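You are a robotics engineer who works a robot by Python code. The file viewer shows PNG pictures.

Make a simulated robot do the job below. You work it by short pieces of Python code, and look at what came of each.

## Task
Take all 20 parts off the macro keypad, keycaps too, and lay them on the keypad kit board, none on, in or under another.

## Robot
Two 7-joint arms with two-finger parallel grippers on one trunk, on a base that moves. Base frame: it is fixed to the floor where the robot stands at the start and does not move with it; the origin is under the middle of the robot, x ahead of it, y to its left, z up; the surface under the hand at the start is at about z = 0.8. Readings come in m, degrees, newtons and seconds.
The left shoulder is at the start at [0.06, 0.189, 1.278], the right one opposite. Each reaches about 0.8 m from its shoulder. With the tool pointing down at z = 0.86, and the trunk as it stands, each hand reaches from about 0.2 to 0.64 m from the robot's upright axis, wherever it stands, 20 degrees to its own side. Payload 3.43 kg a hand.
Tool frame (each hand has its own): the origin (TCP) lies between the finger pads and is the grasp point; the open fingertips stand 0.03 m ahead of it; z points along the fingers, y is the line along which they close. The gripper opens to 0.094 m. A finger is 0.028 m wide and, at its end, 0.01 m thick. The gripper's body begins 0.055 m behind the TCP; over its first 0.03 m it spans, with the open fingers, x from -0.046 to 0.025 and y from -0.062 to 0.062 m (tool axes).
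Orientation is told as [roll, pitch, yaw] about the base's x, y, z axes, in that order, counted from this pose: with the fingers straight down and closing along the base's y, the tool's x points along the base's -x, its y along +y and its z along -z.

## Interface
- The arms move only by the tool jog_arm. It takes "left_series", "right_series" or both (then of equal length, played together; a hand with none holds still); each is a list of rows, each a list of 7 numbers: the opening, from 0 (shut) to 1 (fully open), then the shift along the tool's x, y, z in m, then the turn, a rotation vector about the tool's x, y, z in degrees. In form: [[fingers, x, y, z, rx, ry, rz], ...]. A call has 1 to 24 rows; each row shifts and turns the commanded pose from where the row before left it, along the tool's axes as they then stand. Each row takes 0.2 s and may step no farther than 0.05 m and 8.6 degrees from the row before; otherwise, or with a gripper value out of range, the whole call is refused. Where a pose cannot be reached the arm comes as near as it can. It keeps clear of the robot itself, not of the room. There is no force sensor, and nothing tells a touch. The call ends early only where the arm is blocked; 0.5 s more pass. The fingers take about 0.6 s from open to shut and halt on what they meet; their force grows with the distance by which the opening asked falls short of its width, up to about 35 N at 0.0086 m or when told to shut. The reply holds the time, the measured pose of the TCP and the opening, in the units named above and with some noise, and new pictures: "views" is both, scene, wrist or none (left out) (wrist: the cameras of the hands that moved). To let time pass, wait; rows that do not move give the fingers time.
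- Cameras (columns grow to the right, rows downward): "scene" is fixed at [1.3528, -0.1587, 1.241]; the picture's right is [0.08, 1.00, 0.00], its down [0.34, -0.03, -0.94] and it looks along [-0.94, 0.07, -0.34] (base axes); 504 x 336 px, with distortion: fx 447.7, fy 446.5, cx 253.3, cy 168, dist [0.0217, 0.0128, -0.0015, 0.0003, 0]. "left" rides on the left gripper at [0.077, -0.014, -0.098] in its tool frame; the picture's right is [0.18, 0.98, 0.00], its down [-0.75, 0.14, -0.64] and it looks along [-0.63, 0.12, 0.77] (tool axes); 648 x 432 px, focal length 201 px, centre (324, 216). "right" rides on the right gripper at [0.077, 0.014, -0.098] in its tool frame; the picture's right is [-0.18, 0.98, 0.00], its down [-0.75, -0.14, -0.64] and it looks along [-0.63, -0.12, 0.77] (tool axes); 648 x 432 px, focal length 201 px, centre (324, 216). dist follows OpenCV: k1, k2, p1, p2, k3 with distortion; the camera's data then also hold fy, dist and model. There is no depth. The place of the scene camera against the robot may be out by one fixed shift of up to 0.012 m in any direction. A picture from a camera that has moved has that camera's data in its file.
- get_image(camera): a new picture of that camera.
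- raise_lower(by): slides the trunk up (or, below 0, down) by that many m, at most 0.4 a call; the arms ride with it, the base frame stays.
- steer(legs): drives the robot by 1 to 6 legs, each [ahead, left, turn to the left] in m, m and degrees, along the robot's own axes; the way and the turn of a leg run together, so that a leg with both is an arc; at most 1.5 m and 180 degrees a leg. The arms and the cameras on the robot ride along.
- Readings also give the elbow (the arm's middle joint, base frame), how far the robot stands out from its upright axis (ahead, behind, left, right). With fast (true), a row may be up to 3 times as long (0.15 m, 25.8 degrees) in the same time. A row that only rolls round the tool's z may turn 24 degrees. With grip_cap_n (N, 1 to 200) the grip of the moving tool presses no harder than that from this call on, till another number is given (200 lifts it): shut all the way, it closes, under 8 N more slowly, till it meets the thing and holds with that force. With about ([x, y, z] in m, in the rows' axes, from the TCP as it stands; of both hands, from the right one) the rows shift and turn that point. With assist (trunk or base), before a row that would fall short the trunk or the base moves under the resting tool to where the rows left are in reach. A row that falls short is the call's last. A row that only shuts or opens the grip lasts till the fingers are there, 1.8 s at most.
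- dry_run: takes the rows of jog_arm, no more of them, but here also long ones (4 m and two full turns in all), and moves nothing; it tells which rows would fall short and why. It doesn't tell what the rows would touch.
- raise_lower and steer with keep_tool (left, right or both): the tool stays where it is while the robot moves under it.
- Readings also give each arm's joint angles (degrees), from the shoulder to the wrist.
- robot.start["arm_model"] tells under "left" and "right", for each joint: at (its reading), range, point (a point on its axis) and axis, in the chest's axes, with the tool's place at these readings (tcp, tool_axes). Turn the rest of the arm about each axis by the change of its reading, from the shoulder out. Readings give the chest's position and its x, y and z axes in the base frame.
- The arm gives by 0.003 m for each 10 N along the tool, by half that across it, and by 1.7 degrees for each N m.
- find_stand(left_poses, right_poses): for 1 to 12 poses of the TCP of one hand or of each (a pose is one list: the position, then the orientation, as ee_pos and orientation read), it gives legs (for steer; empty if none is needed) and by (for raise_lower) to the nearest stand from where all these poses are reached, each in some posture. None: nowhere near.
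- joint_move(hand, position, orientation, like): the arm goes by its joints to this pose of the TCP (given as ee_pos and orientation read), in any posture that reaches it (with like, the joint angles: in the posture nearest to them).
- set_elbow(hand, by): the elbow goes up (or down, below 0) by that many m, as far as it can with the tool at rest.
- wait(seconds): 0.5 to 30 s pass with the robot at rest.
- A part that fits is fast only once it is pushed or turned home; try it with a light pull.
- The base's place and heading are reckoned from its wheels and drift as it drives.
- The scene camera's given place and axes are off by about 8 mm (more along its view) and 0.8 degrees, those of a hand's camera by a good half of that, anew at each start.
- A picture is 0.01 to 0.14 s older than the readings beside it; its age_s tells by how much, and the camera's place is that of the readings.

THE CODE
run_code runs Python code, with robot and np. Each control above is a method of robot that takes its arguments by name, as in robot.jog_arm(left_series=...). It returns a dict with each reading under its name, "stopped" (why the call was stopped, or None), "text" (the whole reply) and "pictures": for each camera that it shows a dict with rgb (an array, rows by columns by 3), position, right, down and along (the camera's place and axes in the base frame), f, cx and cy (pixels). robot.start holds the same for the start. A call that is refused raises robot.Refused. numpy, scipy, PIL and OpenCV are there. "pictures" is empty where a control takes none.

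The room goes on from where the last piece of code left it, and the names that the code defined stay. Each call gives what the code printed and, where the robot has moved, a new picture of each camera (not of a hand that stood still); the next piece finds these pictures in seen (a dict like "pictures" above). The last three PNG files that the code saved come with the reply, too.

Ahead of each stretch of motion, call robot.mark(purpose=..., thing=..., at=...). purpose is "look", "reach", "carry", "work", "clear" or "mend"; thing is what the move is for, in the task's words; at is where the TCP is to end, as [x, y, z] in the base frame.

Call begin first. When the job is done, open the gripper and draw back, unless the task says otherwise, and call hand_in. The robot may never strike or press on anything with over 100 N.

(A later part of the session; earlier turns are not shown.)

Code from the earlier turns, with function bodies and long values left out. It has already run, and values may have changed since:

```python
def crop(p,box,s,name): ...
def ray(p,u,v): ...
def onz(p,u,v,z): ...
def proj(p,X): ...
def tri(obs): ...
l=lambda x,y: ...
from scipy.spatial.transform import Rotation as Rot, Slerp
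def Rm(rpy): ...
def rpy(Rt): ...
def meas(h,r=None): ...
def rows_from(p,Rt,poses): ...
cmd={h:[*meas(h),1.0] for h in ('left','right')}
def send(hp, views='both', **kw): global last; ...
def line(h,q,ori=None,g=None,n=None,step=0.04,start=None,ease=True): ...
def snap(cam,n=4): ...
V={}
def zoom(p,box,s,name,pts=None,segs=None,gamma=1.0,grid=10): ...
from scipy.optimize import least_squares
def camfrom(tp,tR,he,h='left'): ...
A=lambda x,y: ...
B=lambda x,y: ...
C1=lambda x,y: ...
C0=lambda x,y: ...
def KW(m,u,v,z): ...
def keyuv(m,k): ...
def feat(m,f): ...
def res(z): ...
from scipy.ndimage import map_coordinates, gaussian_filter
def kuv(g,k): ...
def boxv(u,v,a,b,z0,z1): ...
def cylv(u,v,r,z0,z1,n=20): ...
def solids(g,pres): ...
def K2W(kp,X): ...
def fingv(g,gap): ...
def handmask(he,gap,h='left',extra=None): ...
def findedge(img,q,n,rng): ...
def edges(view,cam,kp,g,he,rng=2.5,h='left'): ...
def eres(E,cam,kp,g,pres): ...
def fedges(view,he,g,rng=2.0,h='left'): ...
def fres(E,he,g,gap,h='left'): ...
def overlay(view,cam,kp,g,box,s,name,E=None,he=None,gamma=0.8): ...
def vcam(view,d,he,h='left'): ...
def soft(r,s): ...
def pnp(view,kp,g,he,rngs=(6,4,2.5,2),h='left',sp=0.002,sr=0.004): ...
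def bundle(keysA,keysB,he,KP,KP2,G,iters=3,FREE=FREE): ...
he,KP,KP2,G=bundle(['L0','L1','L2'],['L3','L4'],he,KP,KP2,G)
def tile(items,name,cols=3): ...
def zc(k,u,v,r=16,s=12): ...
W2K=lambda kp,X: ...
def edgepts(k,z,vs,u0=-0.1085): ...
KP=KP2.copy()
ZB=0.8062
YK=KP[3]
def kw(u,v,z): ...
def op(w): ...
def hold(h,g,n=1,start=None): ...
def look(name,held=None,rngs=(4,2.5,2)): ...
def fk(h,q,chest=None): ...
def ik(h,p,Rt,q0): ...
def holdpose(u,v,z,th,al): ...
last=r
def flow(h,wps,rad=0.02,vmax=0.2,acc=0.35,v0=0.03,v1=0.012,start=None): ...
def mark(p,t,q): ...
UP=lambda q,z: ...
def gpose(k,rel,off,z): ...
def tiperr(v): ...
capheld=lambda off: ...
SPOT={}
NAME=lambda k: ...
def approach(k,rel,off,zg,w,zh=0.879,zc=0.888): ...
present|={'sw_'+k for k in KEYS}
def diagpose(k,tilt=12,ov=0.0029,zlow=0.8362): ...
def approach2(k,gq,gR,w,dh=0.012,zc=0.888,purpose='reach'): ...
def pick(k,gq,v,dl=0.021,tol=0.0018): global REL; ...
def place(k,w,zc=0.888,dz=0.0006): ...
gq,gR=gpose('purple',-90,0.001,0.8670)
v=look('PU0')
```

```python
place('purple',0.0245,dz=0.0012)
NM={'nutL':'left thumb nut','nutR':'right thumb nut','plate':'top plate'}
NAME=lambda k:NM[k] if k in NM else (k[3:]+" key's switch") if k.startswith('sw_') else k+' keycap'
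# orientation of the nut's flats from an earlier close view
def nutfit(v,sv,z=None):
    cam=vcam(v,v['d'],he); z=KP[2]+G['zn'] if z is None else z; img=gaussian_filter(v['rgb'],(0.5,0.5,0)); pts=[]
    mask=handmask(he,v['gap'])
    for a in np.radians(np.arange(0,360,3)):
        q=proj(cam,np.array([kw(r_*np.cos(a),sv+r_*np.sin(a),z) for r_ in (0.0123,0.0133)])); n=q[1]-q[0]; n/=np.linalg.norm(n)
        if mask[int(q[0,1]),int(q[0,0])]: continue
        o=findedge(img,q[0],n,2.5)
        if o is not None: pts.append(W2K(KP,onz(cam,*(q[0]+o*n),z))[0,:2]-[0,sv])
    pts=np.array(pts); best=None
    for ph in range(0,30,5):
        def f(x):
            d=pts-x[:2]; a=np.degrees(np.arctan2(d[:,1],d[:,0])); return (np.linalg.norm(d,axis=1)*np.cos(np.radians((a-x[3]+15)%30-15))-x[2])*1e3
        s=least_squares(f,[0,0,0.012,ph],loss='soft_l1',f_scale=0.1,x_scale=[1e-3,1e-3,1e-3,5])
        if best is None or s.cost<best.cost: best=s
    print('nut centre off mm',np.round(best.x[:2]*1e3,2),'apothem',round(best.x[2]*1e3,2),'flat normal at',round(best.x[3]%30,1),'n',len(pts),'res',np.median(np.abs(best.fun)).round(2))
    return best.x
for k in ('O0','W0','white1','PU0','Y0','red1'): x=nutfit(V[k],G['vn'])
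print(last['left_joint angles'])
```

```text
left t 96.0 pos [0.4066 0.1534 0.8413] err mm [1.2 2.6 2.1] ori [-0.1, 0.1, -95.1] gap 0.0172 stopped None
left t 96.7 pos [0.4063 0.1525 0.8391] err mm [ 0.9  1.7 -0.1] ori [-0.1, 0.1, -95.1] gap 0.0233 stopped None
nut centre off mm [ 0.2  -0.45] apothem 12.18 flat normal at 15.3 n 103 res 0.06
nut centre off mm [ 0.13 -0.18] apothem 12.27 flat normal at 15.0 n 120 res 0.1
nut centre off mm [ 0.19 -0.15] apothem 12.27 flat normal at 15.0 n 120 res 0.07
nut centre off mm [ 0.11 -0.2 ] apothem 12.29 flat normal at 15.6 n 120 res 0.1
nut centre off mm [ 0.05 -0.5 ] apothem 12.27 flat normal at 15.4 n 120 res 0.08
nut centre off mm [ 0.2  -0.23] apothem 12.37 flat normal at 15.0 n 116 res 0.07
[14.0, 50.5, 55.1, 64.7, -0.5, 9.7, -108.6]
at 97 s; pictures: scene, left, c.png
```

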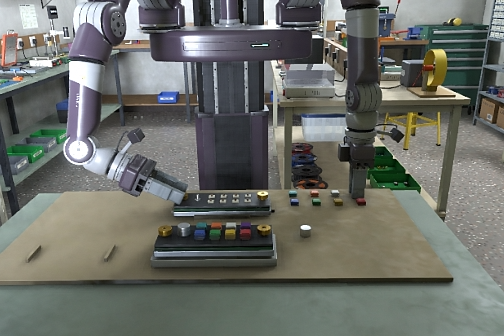

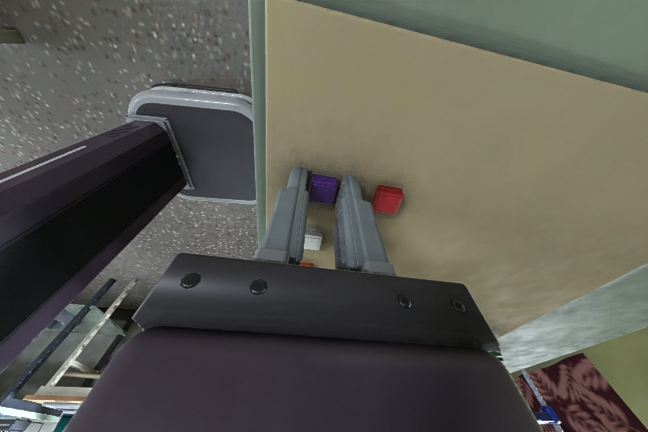

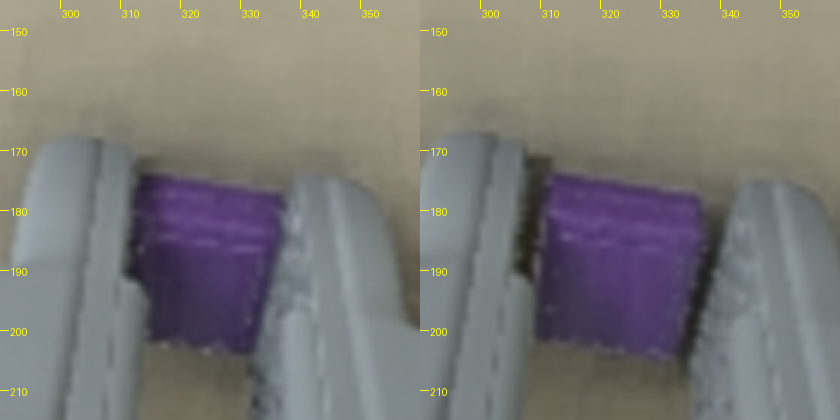

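```python
G['vn']=0.0889; G['rn']=0.0125
nq=kw(0,G['vn'],0.8665)
mark('reach',NAME('nutL'),nq)
p=cmd['left'][0]
path=flow('left',[(UP(p,0.872),),(UP(p*0.5+nq*0.5,0.888),YK-130,op(0.029)),(UP(nq,0.888),YK-163,op(0.032)),(UP(nq,0.879),YK-165)],rad=0.025)
print(len(path),robot.dry_run(left_series=rows_from(*cmd['left'][:2],path))['text'])
r=send({'left':path}); print(r['text'])
v=look('N0')
overlay(v,vcam(v,v['d'],he),KP,G,(200,20,500,240),5,'b.png',v['E'],he,gamma=0.7)
```

```text
13 every row is in reach
left t 99.8 pos [ 0.4559 -0.0746  0.8797] err mm [0.6 0.7 0.7] ori [-0.4, -0.2, -170.0] gap 0.0315 stopped None
time_s: 99.8
left_ee_pos: [0.4559, -0.0746, 0.8797]
left_orientation: [-0.4, -0.2, -170.0]
left_finger_gap: 0.0315
left_joint angles: [-20.2, 52.5, 45.3, 60.2, -0.5, 22.4, -149.3]
left_elbow: [0.3336, -0.0258, 1.3226]
right_ee_pos: [0.4394, -0.2736, 0.8602]
right_orientation: [0.1, 62.8, -95.1]
right_finger_gap: 0.0361
right_joint angles: [22.5, 75.8, 49.0, 37.4, -114.8, -69.2, -162.0]
right_elbow: [0.3151, -0.41, 1.199]
left joints allow a turn about the tool's z of: [20.0, -320.0]
trunk travel left (down, up): [-0.85, 0.14]
robot x, y, heading: [0.0094, -0.1228, 0.4]
stands out: [0.548, 0.231, 0.272, 0.385]
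chest position: [0.0117, -0.1214, 1.2806]
chest axes: [[1.0, -0.0007, -0.0009], [0.0007, 1.0, 0.0005], [0.0009, -0.0005, 1.0]]
N0 true-cmd mm [ 2.3  0.6 -0.7] deg [ 0.24  0.05 -0.11] n 106 med 0.23
at 100 s; pictures: scene, left, b.png
```

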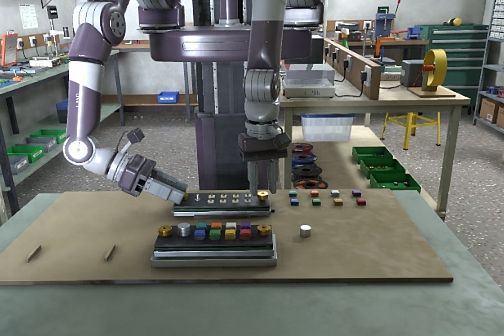

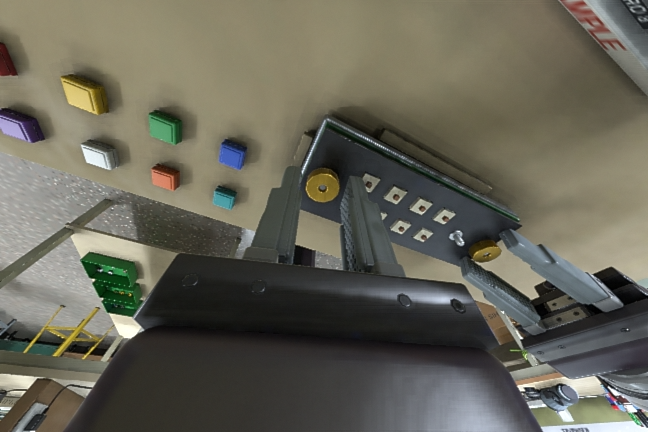

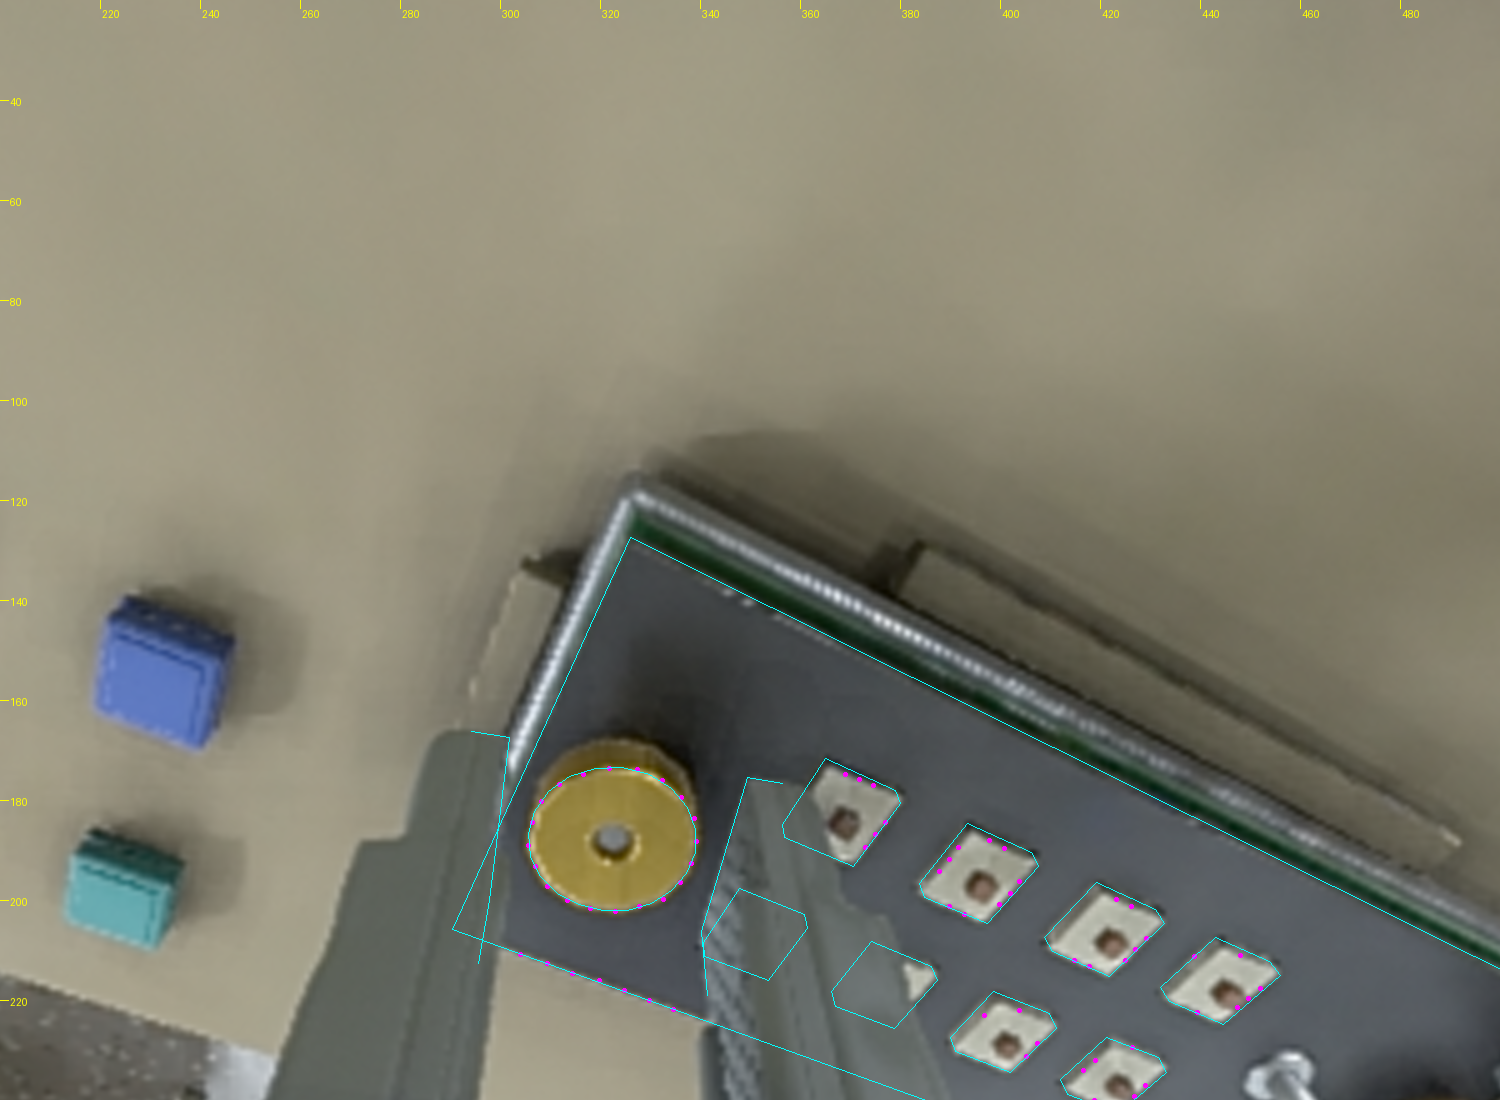

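```python
n2=nq-np.array([0.0016,0.0006,-0.0005])
send({'left':flow('left',[(n2+[0,0,0.008],),(n2,)],rad=0.003,vmax=0.04)},views='none')
v1=look('N1')
mark('work',NAME('nutL'),n2)
send({'left':hold('left',0.0)},views='none')
v2=look('N2')
def turn(h,deg,dz=0.0,step=21,g=None):
    p,Rt,g0=cmd[h]; n=int(np.ceil(abs(deg)/step)); g=g0 if g is None else g
    return [(p+[0,0,dz*i/n],Rot.from_euler('z',deg*i/n,degrees=True).as_matrix()@Rt,g) for i in range(1,n+1)]
r=send({'left':turn('left',105)})
v3=look('N3')
tile([overlay(x,vcam(x,x['d'],he),KP,G,(285,150,365,230),6,None,None,he,gamma=0.7) for x in (v1,v2,v3)],'a.png',3)
```

```text
left t 100.7 pos [ 0.4543 -0.075   0.8665] err mm [ 0.6  0.9 -0.5] ori [-0.4, -0.1, -170.0] gap 0.0315 stopped None
N1 true-cmd mm [ 2.1  0.3 -1. ] deg [ 0.29  0.05 -0.03] n 104 med 0.28
left t 101.2 pos [ 0.4542 -0.075   0.8667] err mm [ 0.5  0.9 -0.3] ori [-0.4, -0.1, -169.9] gap 0.0228 stopped None
N2 true-cmd mm [ 2.1  0.  -1. ] deg [ 0.33  0.09 -0.05] n 99 med 0.25
left t 102.8 pos [ 0.4544 -0.0755  0.8669] err mm [ 0.7  0.4 -0.1] ori [-0.1, 0.2, -65.0] gap 0.022 stopped None
N3 true-cmd mm [ 1.8  0.1 -1. ] deg [ 0.09 -0.   -0.06] n 26 med 0.3
at 103 s; pictures: scene, left, a.png
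```

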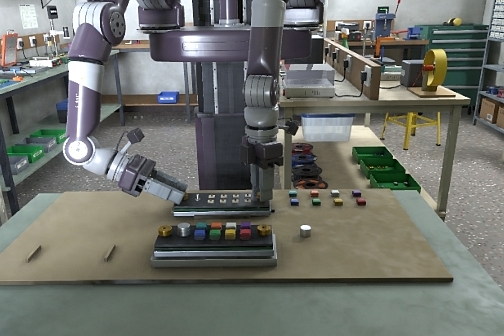

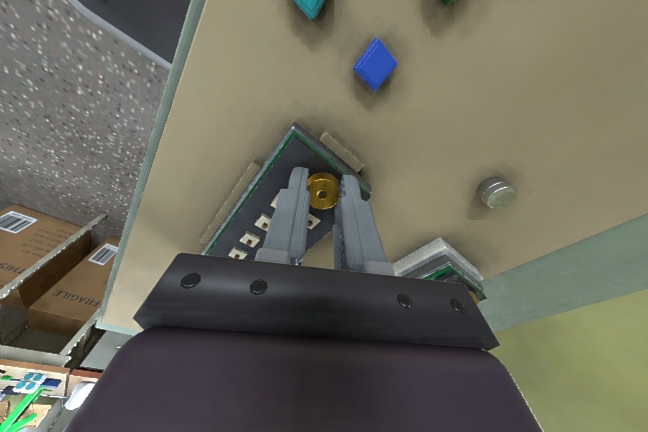

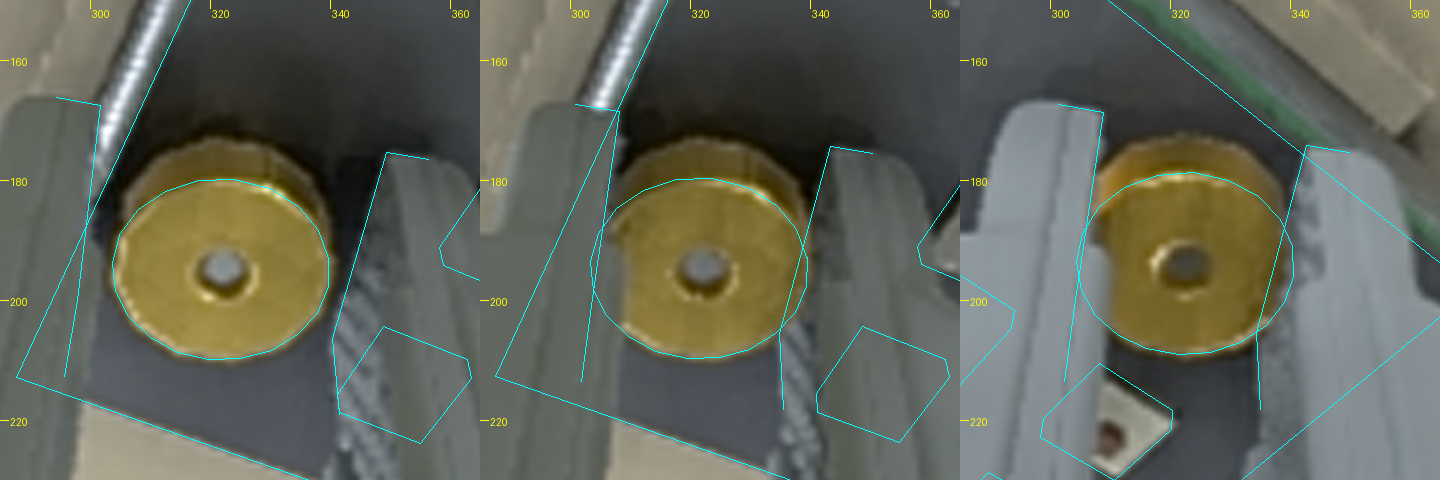

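```python
def stroke(deg,dz,step=22):
    p,Rt,g=cmd['left']; out=[]; a=0
    if abs(dz)>1e-6:
        a=7*np.sign(deg); out.append((p+[0,0,dz],Rot.from_euler('z',a,degrees=True).as_matrix()@Rt,g))
    n=int(np.ceil(abs(deg-a)/step))
    out+=[(p+[0,0,dz],Rot.from_euler('z',a+(deg-a)*i/n,degrees=True).as_matrix()@Rt,g) for i in range(1,n+1)]
    return out
present.discard('nutL')
nutheld=cylv(0,0,0.014,0.02,0.033)
r=send({'left':stroke(210,0.0013)}); print(r['left_joint angles'])
v4=look('N4',held=nutheld)
for k in ('N2','N3'):
    V[k]['pres']=set(present); V[k]['held']=nutheld; d,n,e=pnp(V[k],KP,G,he,(2.5,2)); print(k,'true z',V[k]['tcp'][0][2]+d[2],n,e)
print('N4 true z',cmd['left'][0][2]+v4['d'][2])
S_=snap('scene',6)
tile([zoom(x,(300,165,345,215),10,None,gamma=0.7) for x in (v2,v3,v4)],'a.png',3)
overlay(v4,vcam(v4,v4['d'],he),KP,G,(200,0,500,240),5,'b.png',v4['E'],he,gamma=0.7)
```

```text
left t 105.3 pos [ 0.4541 -0.0745  0.8679] err mm [ 0.4  1.4 -0.4] ori [-0.1, -0.1, 144.9] gap 0.022 stopped None
[-20.4, 53.2, 46.1, 59.7, -0.4, 21.0, 165.8]
N4 true-cmd mm [ 0.9  0.2 -1.7] deg [ 0.07 -0.12 -0.25] n 148 med 0.27
N2 true z 0.8657726611192433 87 0.23088508792519558
N3 true z 0.8672028153186151 16 0.17223842323215205
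N4 true z 0.8665869264858512
at 105 s; pictures: scene, left, a.png, b.png
```

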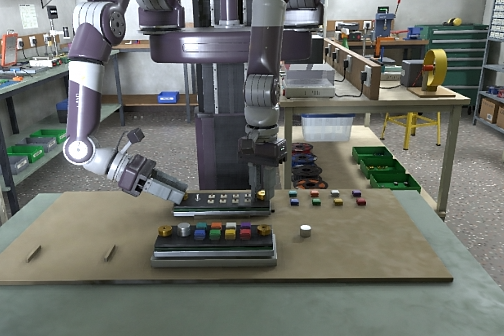

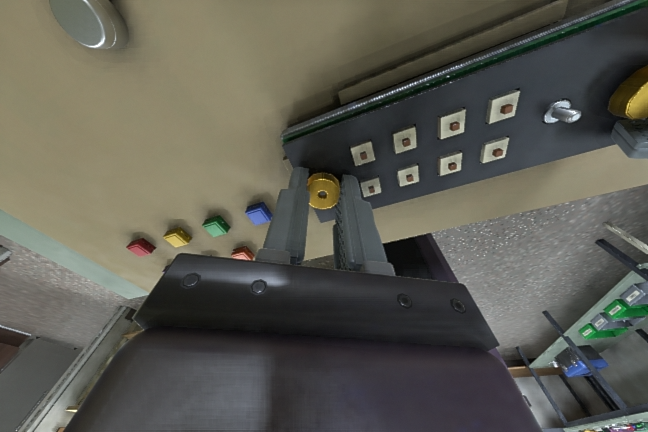

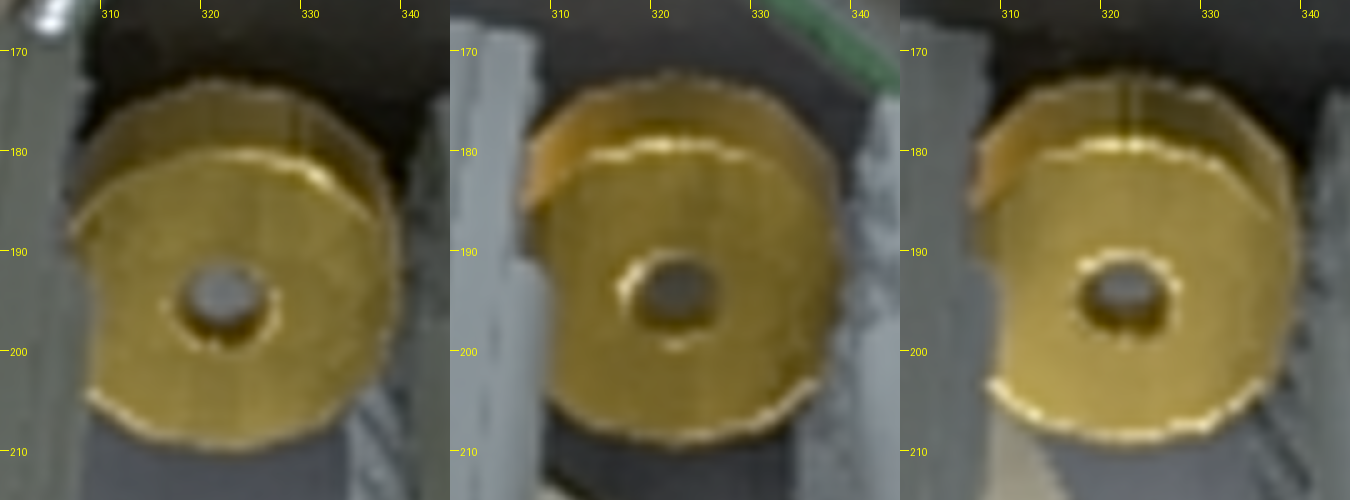

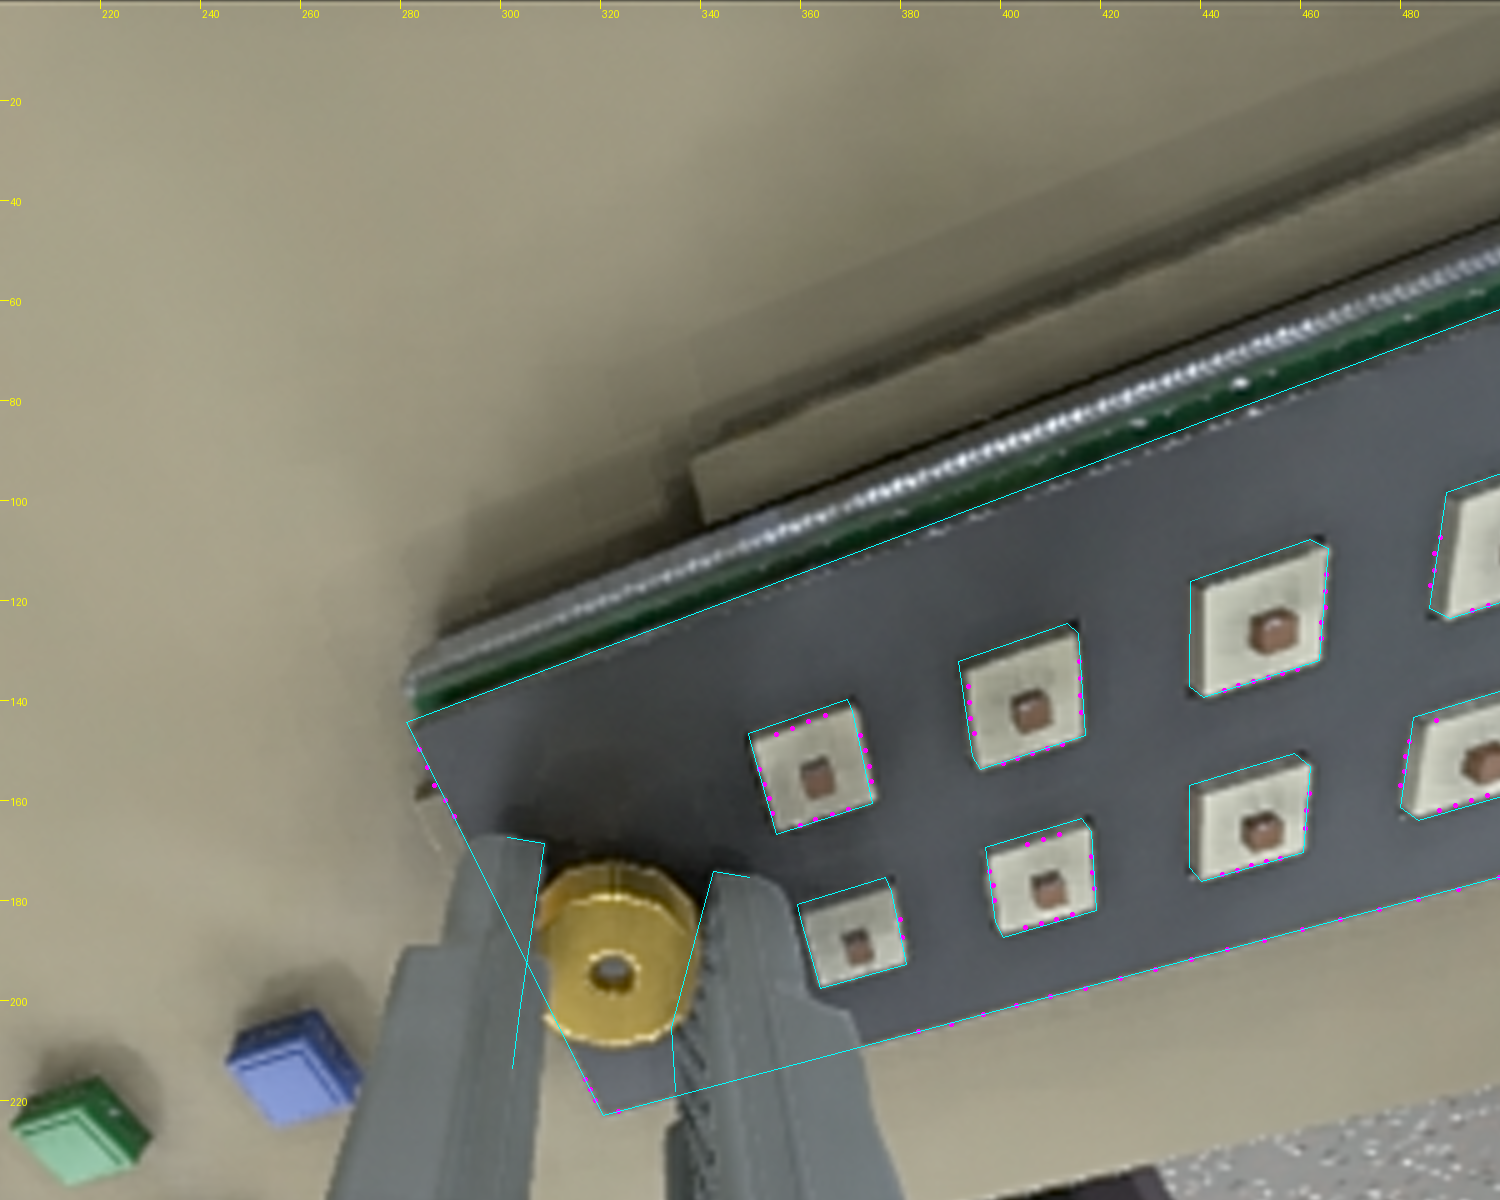

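```python
def helix(deg,dzs,start=None,step=23):
    # pure rolls, with short rows that also shift in z at the given fractions
    p,Rt,g=start if start is not None else cmd['left']; out=[]; sg=np.sign(deg); a=0; z=0
    marks=sorted(dzs.items())+[(1.0,None)]
    for fr,dz in marks:
        end=deg*fr if dz is None or fr<1 else deg-7*sg
        if abs(end-a)>1e-6 and (end-a)*sg>0:
            n=int(np.ceil(abs(end-a)/step)); out+=[(p+[0,0,z],Rot.from_euler('z',a+(end-a)*i/n,degrees=True).as_matrix()@Rt,g) for i in range(1,n+1)]; a=end
        if dz is not None:
            a+=7*sg; z+=dz; out.append((p+[0,0,z],Rot.from_euler('z',a,degrees=True).as_matrix()@Rt,g))
    return out
def cycle(name,k,back=-0.0007,up=0.0017,deg=330):
    mark('work',NAME(k),cmd['left'][0]+[0,0,back+up])
    path=hold('left',op(0.032)); path+=helix(-deg,{0.0:back},start=path[-1]); path+=hold('left',0.0,start=path[-1])
    send({'left':path},views='none')
    va=look(name+'a',held=nutheld)
    send({'left':helix(deg,{0.0:up*0.55,0.5:up*0.45})})
    vb=look(name+'b',held=nutheld)
    print('true z: start %.4f end %.4f'%(va['tcp'][0][2]+va['d'][2],vb['tcp'][0][2]+vb['d'][2]))
    return va,vb
va,vb=cycle('N5','nutL')
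tile([zoom(x,(300,165,345,215),10,None,gamma=0.7) for x in (v4,va,vb)],'a.png',3)
```

```text
left t 109.9 pos [ 0.454  -0.0756  0.8673] err mm [ 0.3  0.3 -0.3] ori [-0.2, -0.1, 174.8] gap 0.0238 stopped None
N5a true-cmd mm [ 1.1 -0.3 -1.4] deg [ 0.12  0.04 -0.09] n 112 med 0.23
left t 113.5 pos [ 0.4544 -0.0749  0.8681] err mm [ 0.7  1.  -1.2] ori [0.0, 0.0, 144.9] gap 0.0238 stopped None
N5b true-cmd mm [ 1.6 -0.1 -1.7] deg [-0.08 -0.11 -0.26] n 150 med 0.28
true z: start 0.8662 end 0.8676
at 114 s; pictures: scene, a.png
```

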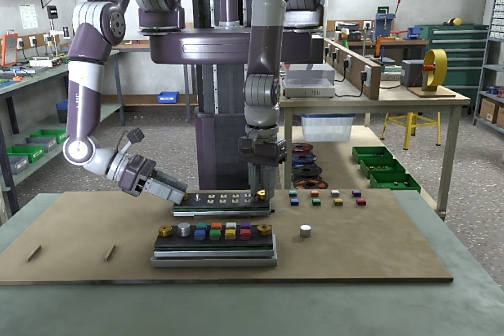

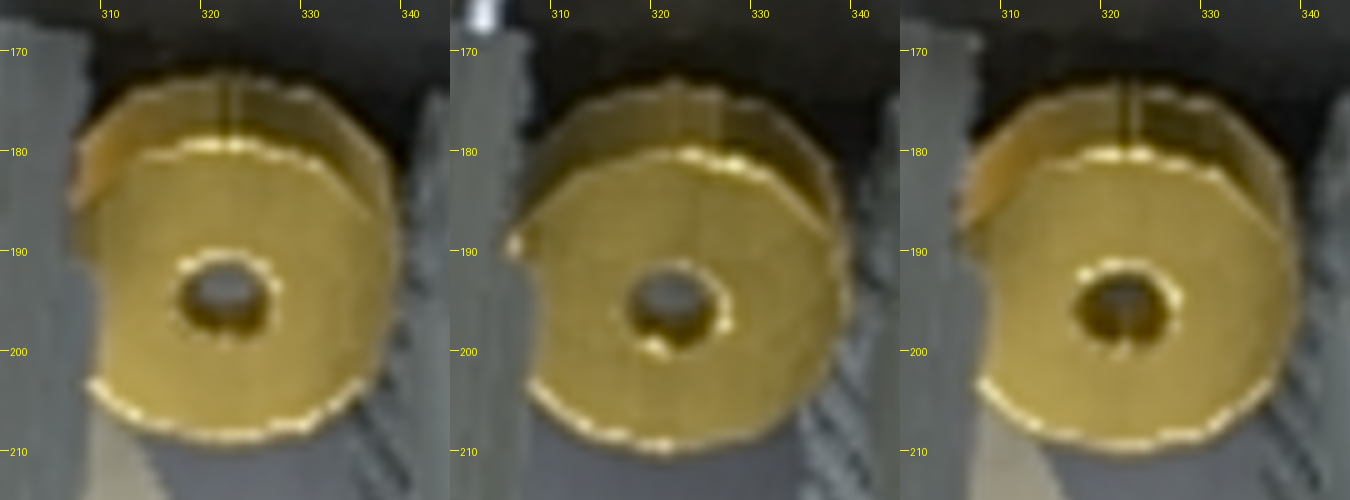

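```python
def nutz(v,sv):
    cam=vcam(v,v['d'],he); img=gaussian_filter(v['rgb'],(0.5,0.5,0)); 
    # far rim of the top face (lower arc in the picture) and the near highlight are fitted with the nut on the stud's axis
    best=[]
    for z in np.arange(0.843,0.856,0.0002):
        a=np.radians(np.arange(0,360,4)); X=np.array([kw(0.0124*np.cos(t),sv+0.0124*np.sin(t),z) for t in a]); q=proj(cam,X); c=proj(cam,kw(0,sv,z))[0]
        n=q-c; n/=np.linalg.norm(n,axis=1)[:,None]; m=n[:,1]>0.75
        f=lambda P_:map_coordinates(img[...,0]-img[...,2],[P_[:,1]-0.5,P_[:,0]-0.5],order=1)
        best.append((np.mean(f(q[m]-0.8*n[m])-f(q[m]+0.8*n[m])),z))
    return round(max(best)[1],4)
print([(k,nutz(V[k],G['vn'])) for k in ('N1','N2','N4','N5a','N5b')])
Sa=snap('scene',6)
send({'left':line('left',cmd['left'][0]+[0,0,0.002],n=2,ease=False)})
vc=look('N5c',held=nutheld); print(nutz(vc,G['vn']))
Sb=snap('scene',6)
tile([zoom(x,(300,165,345,215),10,None,gamma=0.7) for x in (vb,vc)]+[zoom(x,(240,180,285,225),10,None,gamma=0.7) for x in (Sa,Sb)],'a.png',2)
```

```text
[('N1', np.float64(0.845)), ('N2', np.float64(0.845)), ('N4', np.float64(0.846)), ('N5a', np.float64(0.8468)), ('N5b', np.float64(0.847))]
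left t 114.1 pos [ 0.4543 -0.075   0.8686] err mm [ 0.6  0.9 -2.7] ori [-0.1, 0.0, 144.9] gap 0.0238 stopped None
N5c true-cmd mm [-1.1  0.3 -3.3] deg [-0.2  -0.01  0.02] n 82 med 0.37
0.8506
at 114 s; pictures: scene, a.png
```

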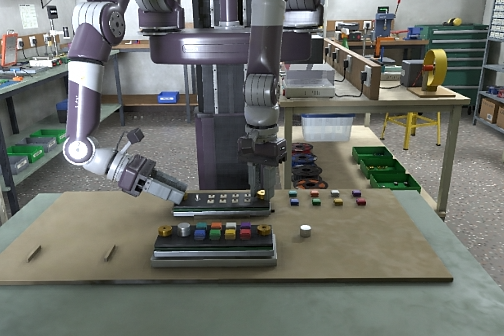

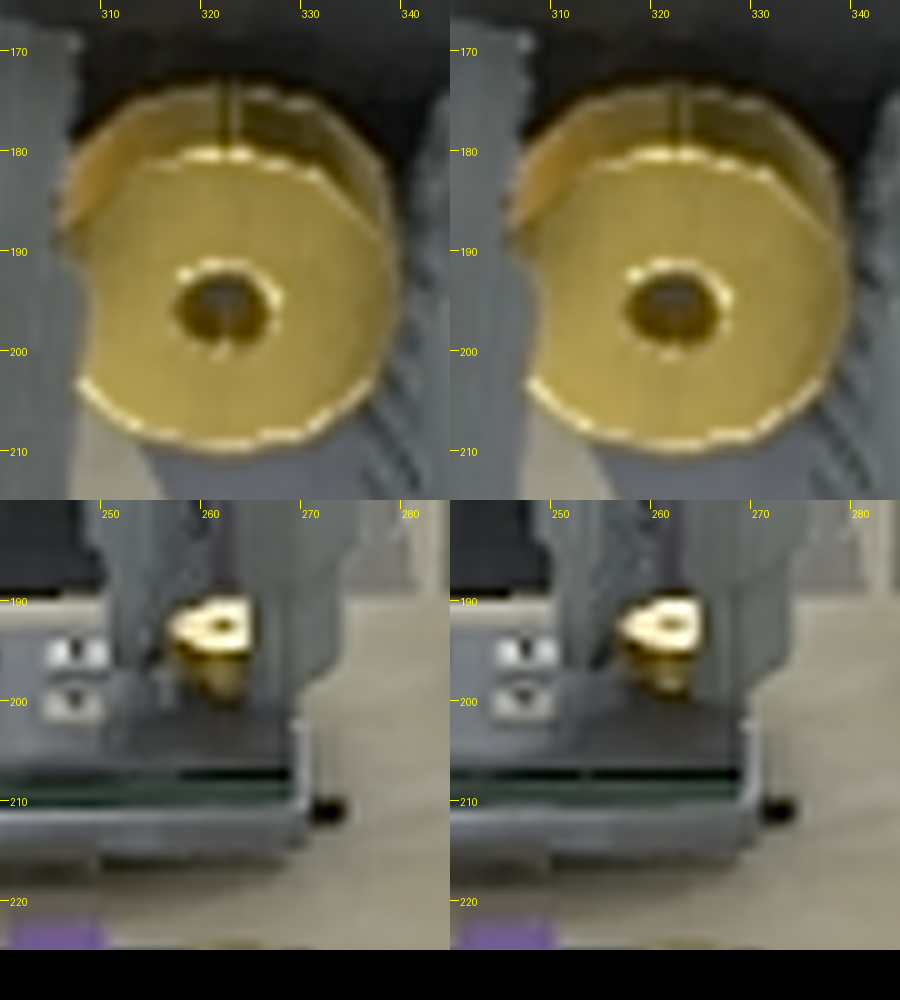

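```python
def look(name,held=None,rngs=(4,2.5,2),d0=None):
    v=snap('left',3); v['meas']=v['tcp']; v['tcp']=(cmd['left'][0].copy(),cmd['left'][1].copy()); v['pres']=set(present); v['held']=held; V[name]=v
    best=None
    for di in ([d0] if d0 is not None else [])+[np.r_[v['meas'][0]-v['tcp'][0],0,0,0],np.array([0.001,0.0003,-0.001,0,0,0])]:
        v['d']=np.array(di,float)
        try: d,n,e=pnp(v,KP,G,he,rngs)
        except Exception as ex: continue
        sc=n/(0.15+e)
        if best is None or sc>best[0]: best=(sc,d,n,e,v['E'])
    _,d,n,e,v['E']=best; v['d']=d
    print(name,'true-cmd mm',np.round(d[:3]*1e3,1),'deg',np.round(np.degrees(d[3:]),2),'n',n,'med',round(e,2))
    return v
def cycle(name,k,sv,back=-0.001,up=0.0021,deg=330):
    mark('work',NAME(k),cmd['left'][0]+[0,0,back+up])
    p,Rt,_=cmd['left']
    path=[(p+[0,0,back],Rt,op(0.032))]*2; path+=helix(-deg,{},start=path[-1]); path+=hold('left',0.0,start=path[-1])
    send({'left':path},views='none')
    va=look(name+'a',held=nutheld)
    send({'left':helix(deg,{0.0:up*0.55,0.5:up*0.45})})
    vb=look(name+'b',held=nutheld)
    print('true z: start %.4f end %.4f'%(va['tcp'][0][2]+va['d'][2],vb['tcp'][0][2]+vb['d'][2]),'nut top',nutz(va,sv),nutz(vb,sv))
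    tile([zoom(x,(300,165,345,215),10,None,gamma=0.7) for x in (va,vb)]+[zoom(snap('scene',6),(240,175,285,225) if sv>0 else (160,175,205,225),10,None,gamma=0.7)],'a.png',3)
    return va,vb
va,vb=cycle('N6','nutL',G['vn'],back=-0.0028)
```

```text
left t 118.4 pos [ 0.456  -0.0765  0.8676] err mm [ 2.3 -0.6 -0.9] ori [0.0, -0.3, 174.6] gap 0.0236 stopped None
N6a true-cmd mm [ 1.   0.  -0.1] deg [ 0.1  -0.03 -0.33] n 119 med 0.24
left t 122.0 pos [ 0.4536 -0.0756  0.8705] err mm [-0.1  0.3 -0.1] ori [0.0, 0.0, 144.9] gap 0.0235 stopped None
N6b true-cmd mm [ 1.2  0.1 -1.3] deg [-0.06 -0.   -0.22] n 144 med 0.27
true z: start 0.8684 end 0.8693 nut top 0.8476 0.8478
at 122 s; pictures: scene, a.png
```

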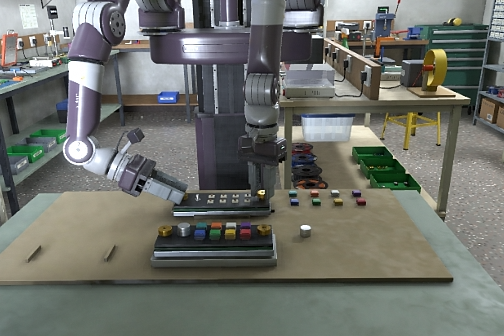

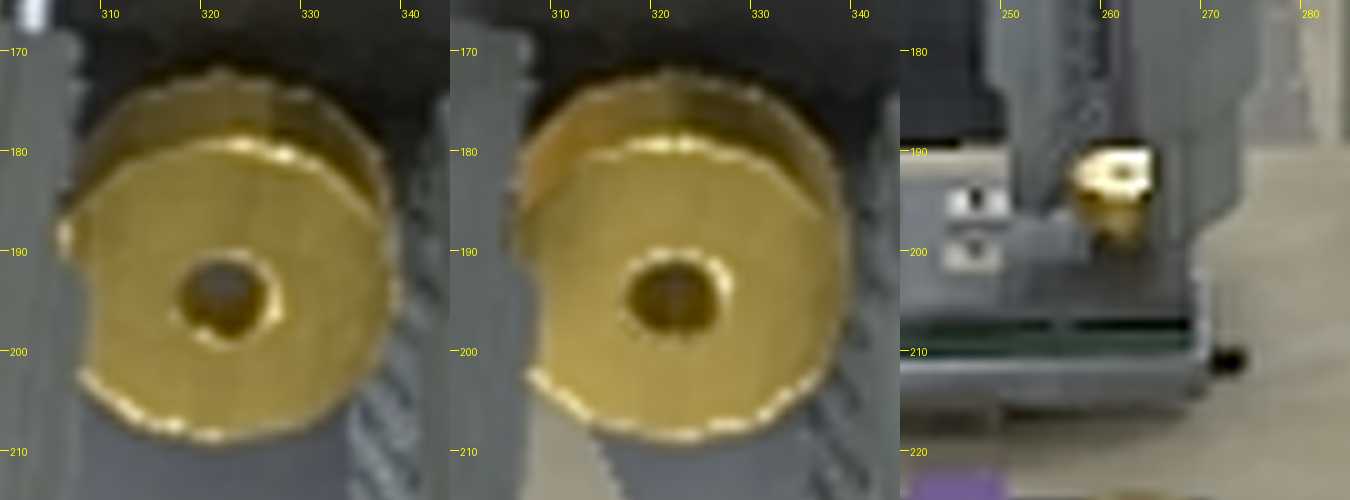

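```python
def unscrew(tag,k,sv,nmax,zprev):
    for i in range(nmax):
        va,vb=cycle(tag+str(i),k,sv,back=-0.0013,up=0.0023)
        zn=nutz(vb,sv); rise=(vb['tcp'][0][2]+vb['d'][2])-(va['tcp'][0][2]+va['d'][2])
        print('--- stroke',i,'nut rise %.1f hand rise %.1f'%((zn-zprev)*1e3,rise*1e3))
        if zn-zprev>0.0015 or zn-zprev<0.0004 or rise>0.0018: return zn,True
        zprev=zn
    return zn,False
zprev,free=unscrew('N7','nutL',G['vn'],2,0.8478)
```

```text
left t 126.3 pos [ 0.454  -0.075   0.8681] err mm [ 0.3  0.9 -1.2] ori [-0.1, -0.2, 174.8] gap 0.0226 stopped None
N70a true-cmd mm [ 1.1 -0.  -0.9] deg [ 0.12  0.04 -0.14] n 118 med 0.26
left t 130.0 pos [ 0.4538 -0.0746  0.8706] err mm [ 0.1  1.3 -1. ] ori [-0.1, 0.0, 144.7] gap 0.0226 stopped None
N70b true-cmd mm [ 1.3  0.2 -2.2] deg [ 0.01 -0.05 -0.39] n 162 med 0.35
true z: start 0.8684 end 0.8694 nut top 0.8482 0.8486
--- stroke 0 nut rise 0.8 hand rise 1.0
left t 134.2 pos [ 0.454  -0.0749  0.8706] err mm [0.3 1.  0.3] ori [-0.2, -0.3, 174.7] gap 0.0236 stopped None
N71a true-cmd mm [ 0.9 -0.  -1. ] deg [ 0.09  0.04 -0.28] n 119 med 0.27
left t 137.8 pos [ 0.4541 -0.0748  0.873 ] err mm [0.4 1.1 0.4] ori [0.3, -0.1, 144.9] gap 0.0236 stopped None
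N71b true-cmd mm [1.  0.6 0. ] deg [-0.11  0.17 -0.3 ] n 161 med 0.34
true z: start 0.8693 end 0.8726 nut top 0.8492 0.8522
--- stroke 1 nut rise 3.6 hand rise 3.3
at 138 s; pictures: scene, left, a.png
```

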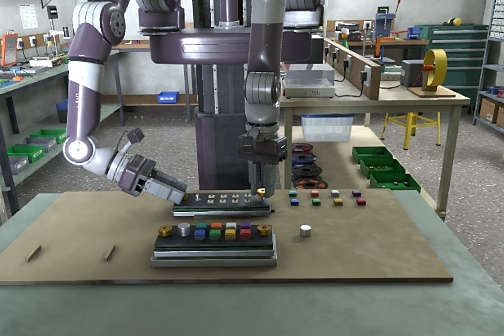

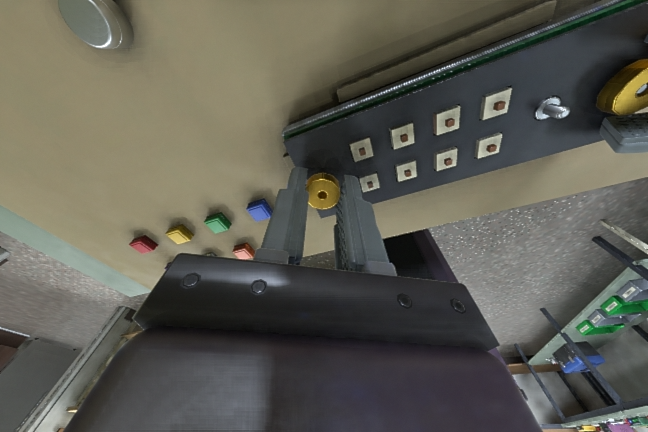

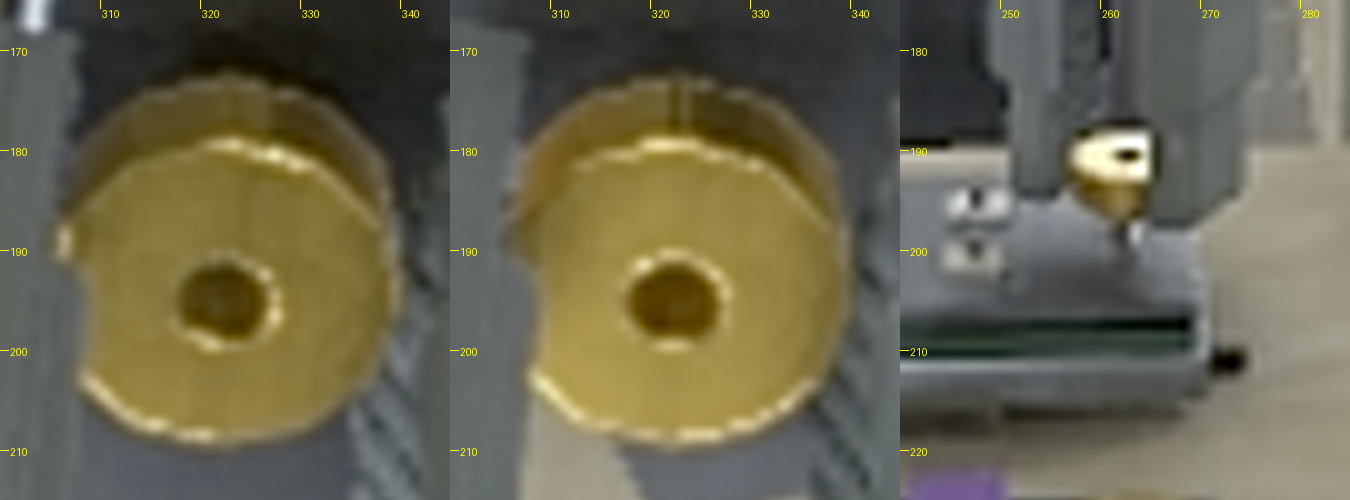

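```python
SPOT['nutL']=(0.122,0.30); SPOT['nutR']=(0.122,0.22)
for k in ('L4','L3','K0'): x=nutfit(V[k],-G['vn'])
p=cmd['left'][0]; q=kw(*SPOT['nutL'],ZB+0.0342+0.001)
mark('carry',NAME('nutL'),q)
up=flow('left',[(UP(p,0.887),)],vmax=0.04,v0=0.015,v1=0.035)
pl=up+flow('left',[(UP(p,0.895),),(UP(q,0.885),YK+75),(q,)],rad=0.02,v0=0.04,start=up[-1])
pr=hold('right',cmd['right'][2],3)+flow('right',[(holdpose(0,-0.095,0.845,62,0)[0],),(holdpose(0,-0.19,0.862,62,0)[0],)],rad=0.015,vmax=0.1)
print(len(pl),len(pr))
n=max(len(pl),len(pr))
print(robot.dry_run(left_series=rows_from(*cmd['left'][:2],pl+[pl[-1]]*(n-len(pl))),right_series=rows_from(*cmd['right'][:2],pr+[pr[-1]]*(n-len(pr))))['text'])
```

```text
nut centre off mm [ 0.04 -0.47] apothem 12.22 flat normal at 11.7 n 120 res 0.12
nut centre off mm [ 0.09 -0.63] apothem 12.29 flat normal at 12.8 n 120 res 0.25
nut centre off mm [ 0.07 -0.55] apothem 12.22 flat normal at 13.3 n 120 res 0.16
16 11
every row is in reach
at 138 s; pictures: scene
```

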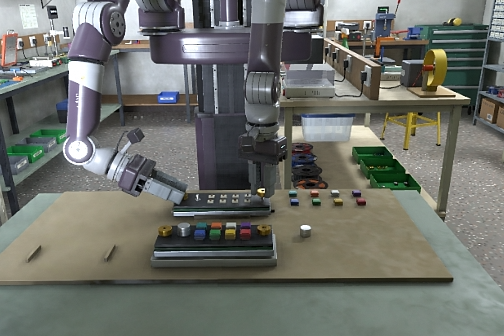

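```python
send({'left':up},views='none')
v=look('N8',held=nutheld)
if v['d'][2]<-0.003 or last['left_finger_gap']<0.02: raise RuntimeError('not free')
S_=snap('scene',4)
pl=flow('left',[(UP(p,0.895),),(UP(q,0.885),YK+75),(q,)],rad=0.02,v0=0.04)
pr=flow('right',[(holdpose(0,-0.095,0.845,62,0)[0],),(holdpose(0,-0.19,0.862,62,0)[0],)],rad=0.015,vmax=0.1)
send({'left':pl,'right':pr},views='none')
a=snap('left',2)
mark('clear',NAME('nutL'),UP(q,0.875))
send({'left':hold('left',op(0.033))})
b=snap('left',2)
tile([zoom(x,(290,155,360,225),6,None,gamma=0.7) for x in (a,b)]+[zoom(S_,(230,165,300,235),6,None,gamma=0.7)],'c.png',3)
print(last['left_joint angles'])
```

```text
left t 138.7 pos [ 0.4546 -0.0754  0.8853] err mm [ 0.9  0.5 -1.7] ori [0.2, -0.1, 144.5] gap 0.0236 stopped None
N8 true-cmd mm [ 1.1 -0.2 -0.6] deg [-0.24  0.27 -0.43] n 185 med 0.35
left t 141.9 pos [0.5987 0.1238 0.8423] err mm [ 2.9 -0.2  0.9] ori [0.3, 0.1, 69.9] gap 0.0236 stopped None
right t 141.9 pos [ 0.4285 -0.3741  0.8864] err mm [ 0.  -1.  -1.8] ori [-0.1, 62.0, -95.3] gap 0.0361 stopped None
left t 143.2 pos [0.5959 0.1244 0.8433] err mm [0.1 0.4 1.9] ori [0.4, 0.1, 70.0] gap 0.0325 stopped None
[6.2, 90.3, 10.5, 32.8, -0.1, 46.6, 63.9]
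at 143 s; pictures: scene, right, left, c.png
```

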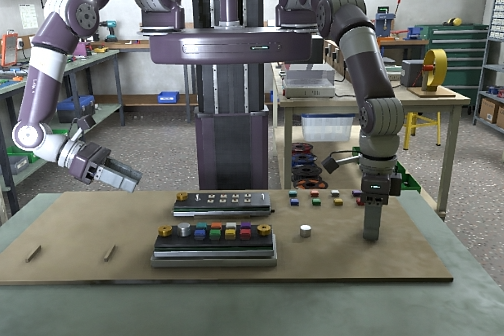

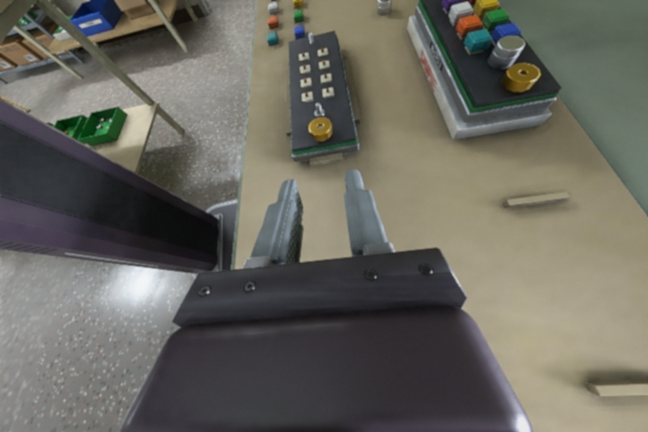

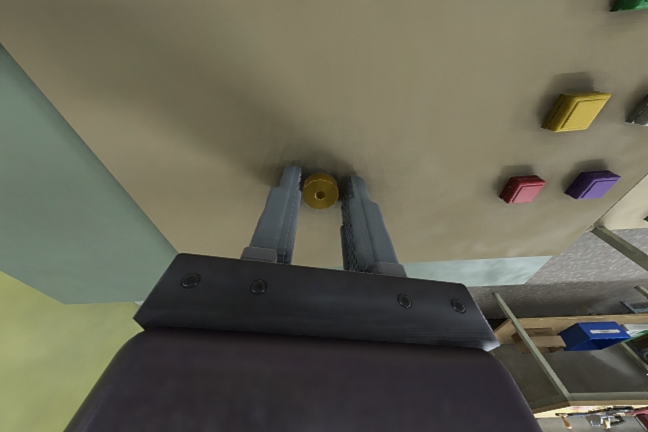

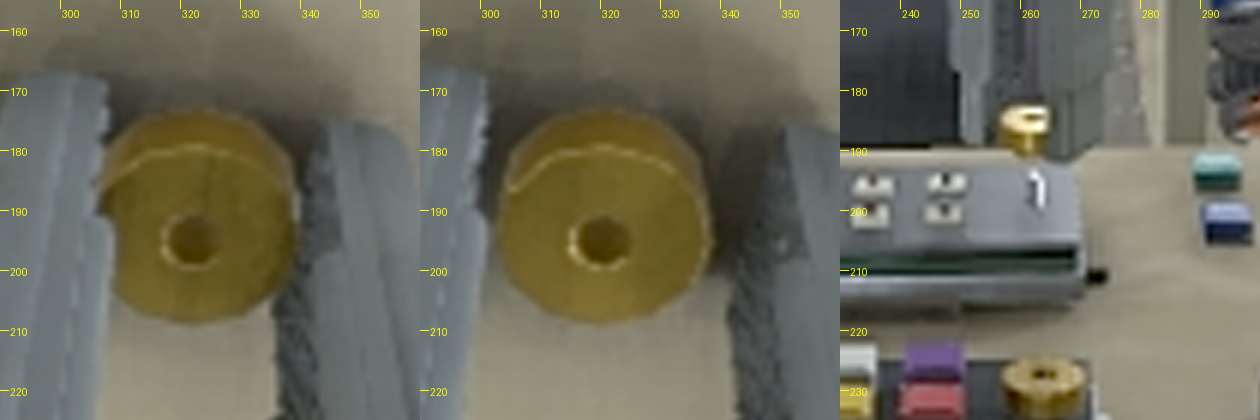

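```python
def flow(h,wps,rad=0.02,vmax=0.2,acc=0.35,v0=0.03,v1=0.012,start=None,wmax=40):
    p,Rt,g=start if start is not None else cmd[h]
    Ps=[np.array(p,float)];Rs=[Rt];gs=[g]
    for w in wps:
        Ps.append(np.array(w[0],float)); Rs.append(Rs[-1] if len(w)<2 or w[1] is None else Rm([0,0,w[1]]) if np.isscalar(w[1]) else w[1]); gs.append(gs[-1] if len(w)<3 or w[2] is None else w[2])
    Ps=np.array(Ps); Ls=np.maximum(np.linalg.norm(np.diff(Ps,axis=0),axis=1),1e-5); S=np.r_[0,np.cumsum(Ls)]
    s=np.linspace(0,S[-1],600); X=np.stack([np.interp(s,S,Ps[:,i]) for i in range(3)],1)
    for i in range(1,len(Ps)-1):
        a=min(rad,Ls[i-1]*0.5); b=min(rad,Ls[i]*0.5); m=(s>S[i]-a)&(s<S[i]+b); t=((s[m]-S[i]+a)/(a+b))[:,None]
        A_=Ps[i]-(Ps[i]-Ps[i-1])/Ls[i-1]*a; B_=Ps[i]+(Ps[i+1]-Ps[i])/Ls[i]*b
        X[m]=(1-t)**2*A_+2*t*(1-t)*Ps[i]+t*t*B_
    sl=Slerp(S,Rot.from_matrix(np.array(Rs))); RR=sl(s); ds=np.maximum(np.linalg.norm(np.diff(X,axis=0),axis=1),1e-7); da=np.degrees((RR[:-1].inv()*RR[1:]).magnitude())
    vl=np.minimum(vmax,wmax*ds/np.maximum(da,1e-9)); vl[0]=min(vl[0],v0); vl[-1]=min(vl[-1],v1)
    for i in range(1,len(vl)): vl[i]=min(vl[i],np.sqrt(vl[i-1]**2+2*acc*ds[i]))
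    for i in range(len(vl)-2,-1,-1): vl[i]=min(vl[i],np.sqrt(vl[i+1]**2+2*acc*0.5*ds[i]))
    T=np.r_[0,np.cumsum(ds/vl)]; n=max(1,int(np.ceil(T[-1]/0.2))); st=np.interp(np.arange(1,n+1)/n*T[-1],T,s); st[-1]=S[-1]
    return [(np.array([np.interp(x,s,X[:,i]) for i in range(3)]),sl(x).as_matrix(),float(np.interp(x,S,gs))) for x in st]
nq=kw(0,-0.0892,0.8665); p=cmd['left'][0]
mark('reach',NAME('nutR'),nq)
path=flow('left',[(UP(p,0.875),),(UP(p*0.93+nq*0.07,0.90),YK+60),(UP(p*0.5+nq*0.5,0.905),YK-68),(UP(nq,0.897),YK-193,op(0.0295)),(UP(nq,0.880),YK-196)],rad=0.02,wmax=80)
print(len(path),robot.dry_run(left_series=rows_from(*cmd['left'][:2],path))['text'])
r=send({'left':path},fast=True); print(r['left_joint angles'])
v=look('M0')
overlay(v,vcam(v,v['d'],he),KP,G,(100,20,400,240),5,'b.png',v['E'],he,gamma=0.7)
x=nutfit(v,-0.0892)
```

```text
22 every row is in reach
left t 147.9 pos [ 0.4404 -0.2532  0.8813] err mm [ 1.1 -0.5  1.3] ori [0.1, -0.2, 158.7] gap 0.0291 stopped None
[-40.9, 68.8, 24.0, 52.6, 0.3, 34.6, -160.6]
M0 true-cmd mm [-0.7 -1.5 -0.4] deg [-0.06  0.09 -0.28] n 160 med 0.28
nut centre off mm [-0.04 -1.15] apothem 12.29 flat normal at 13.6 n 90 res 0.15
at 148 s; pictures: scene, left, b.png
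```

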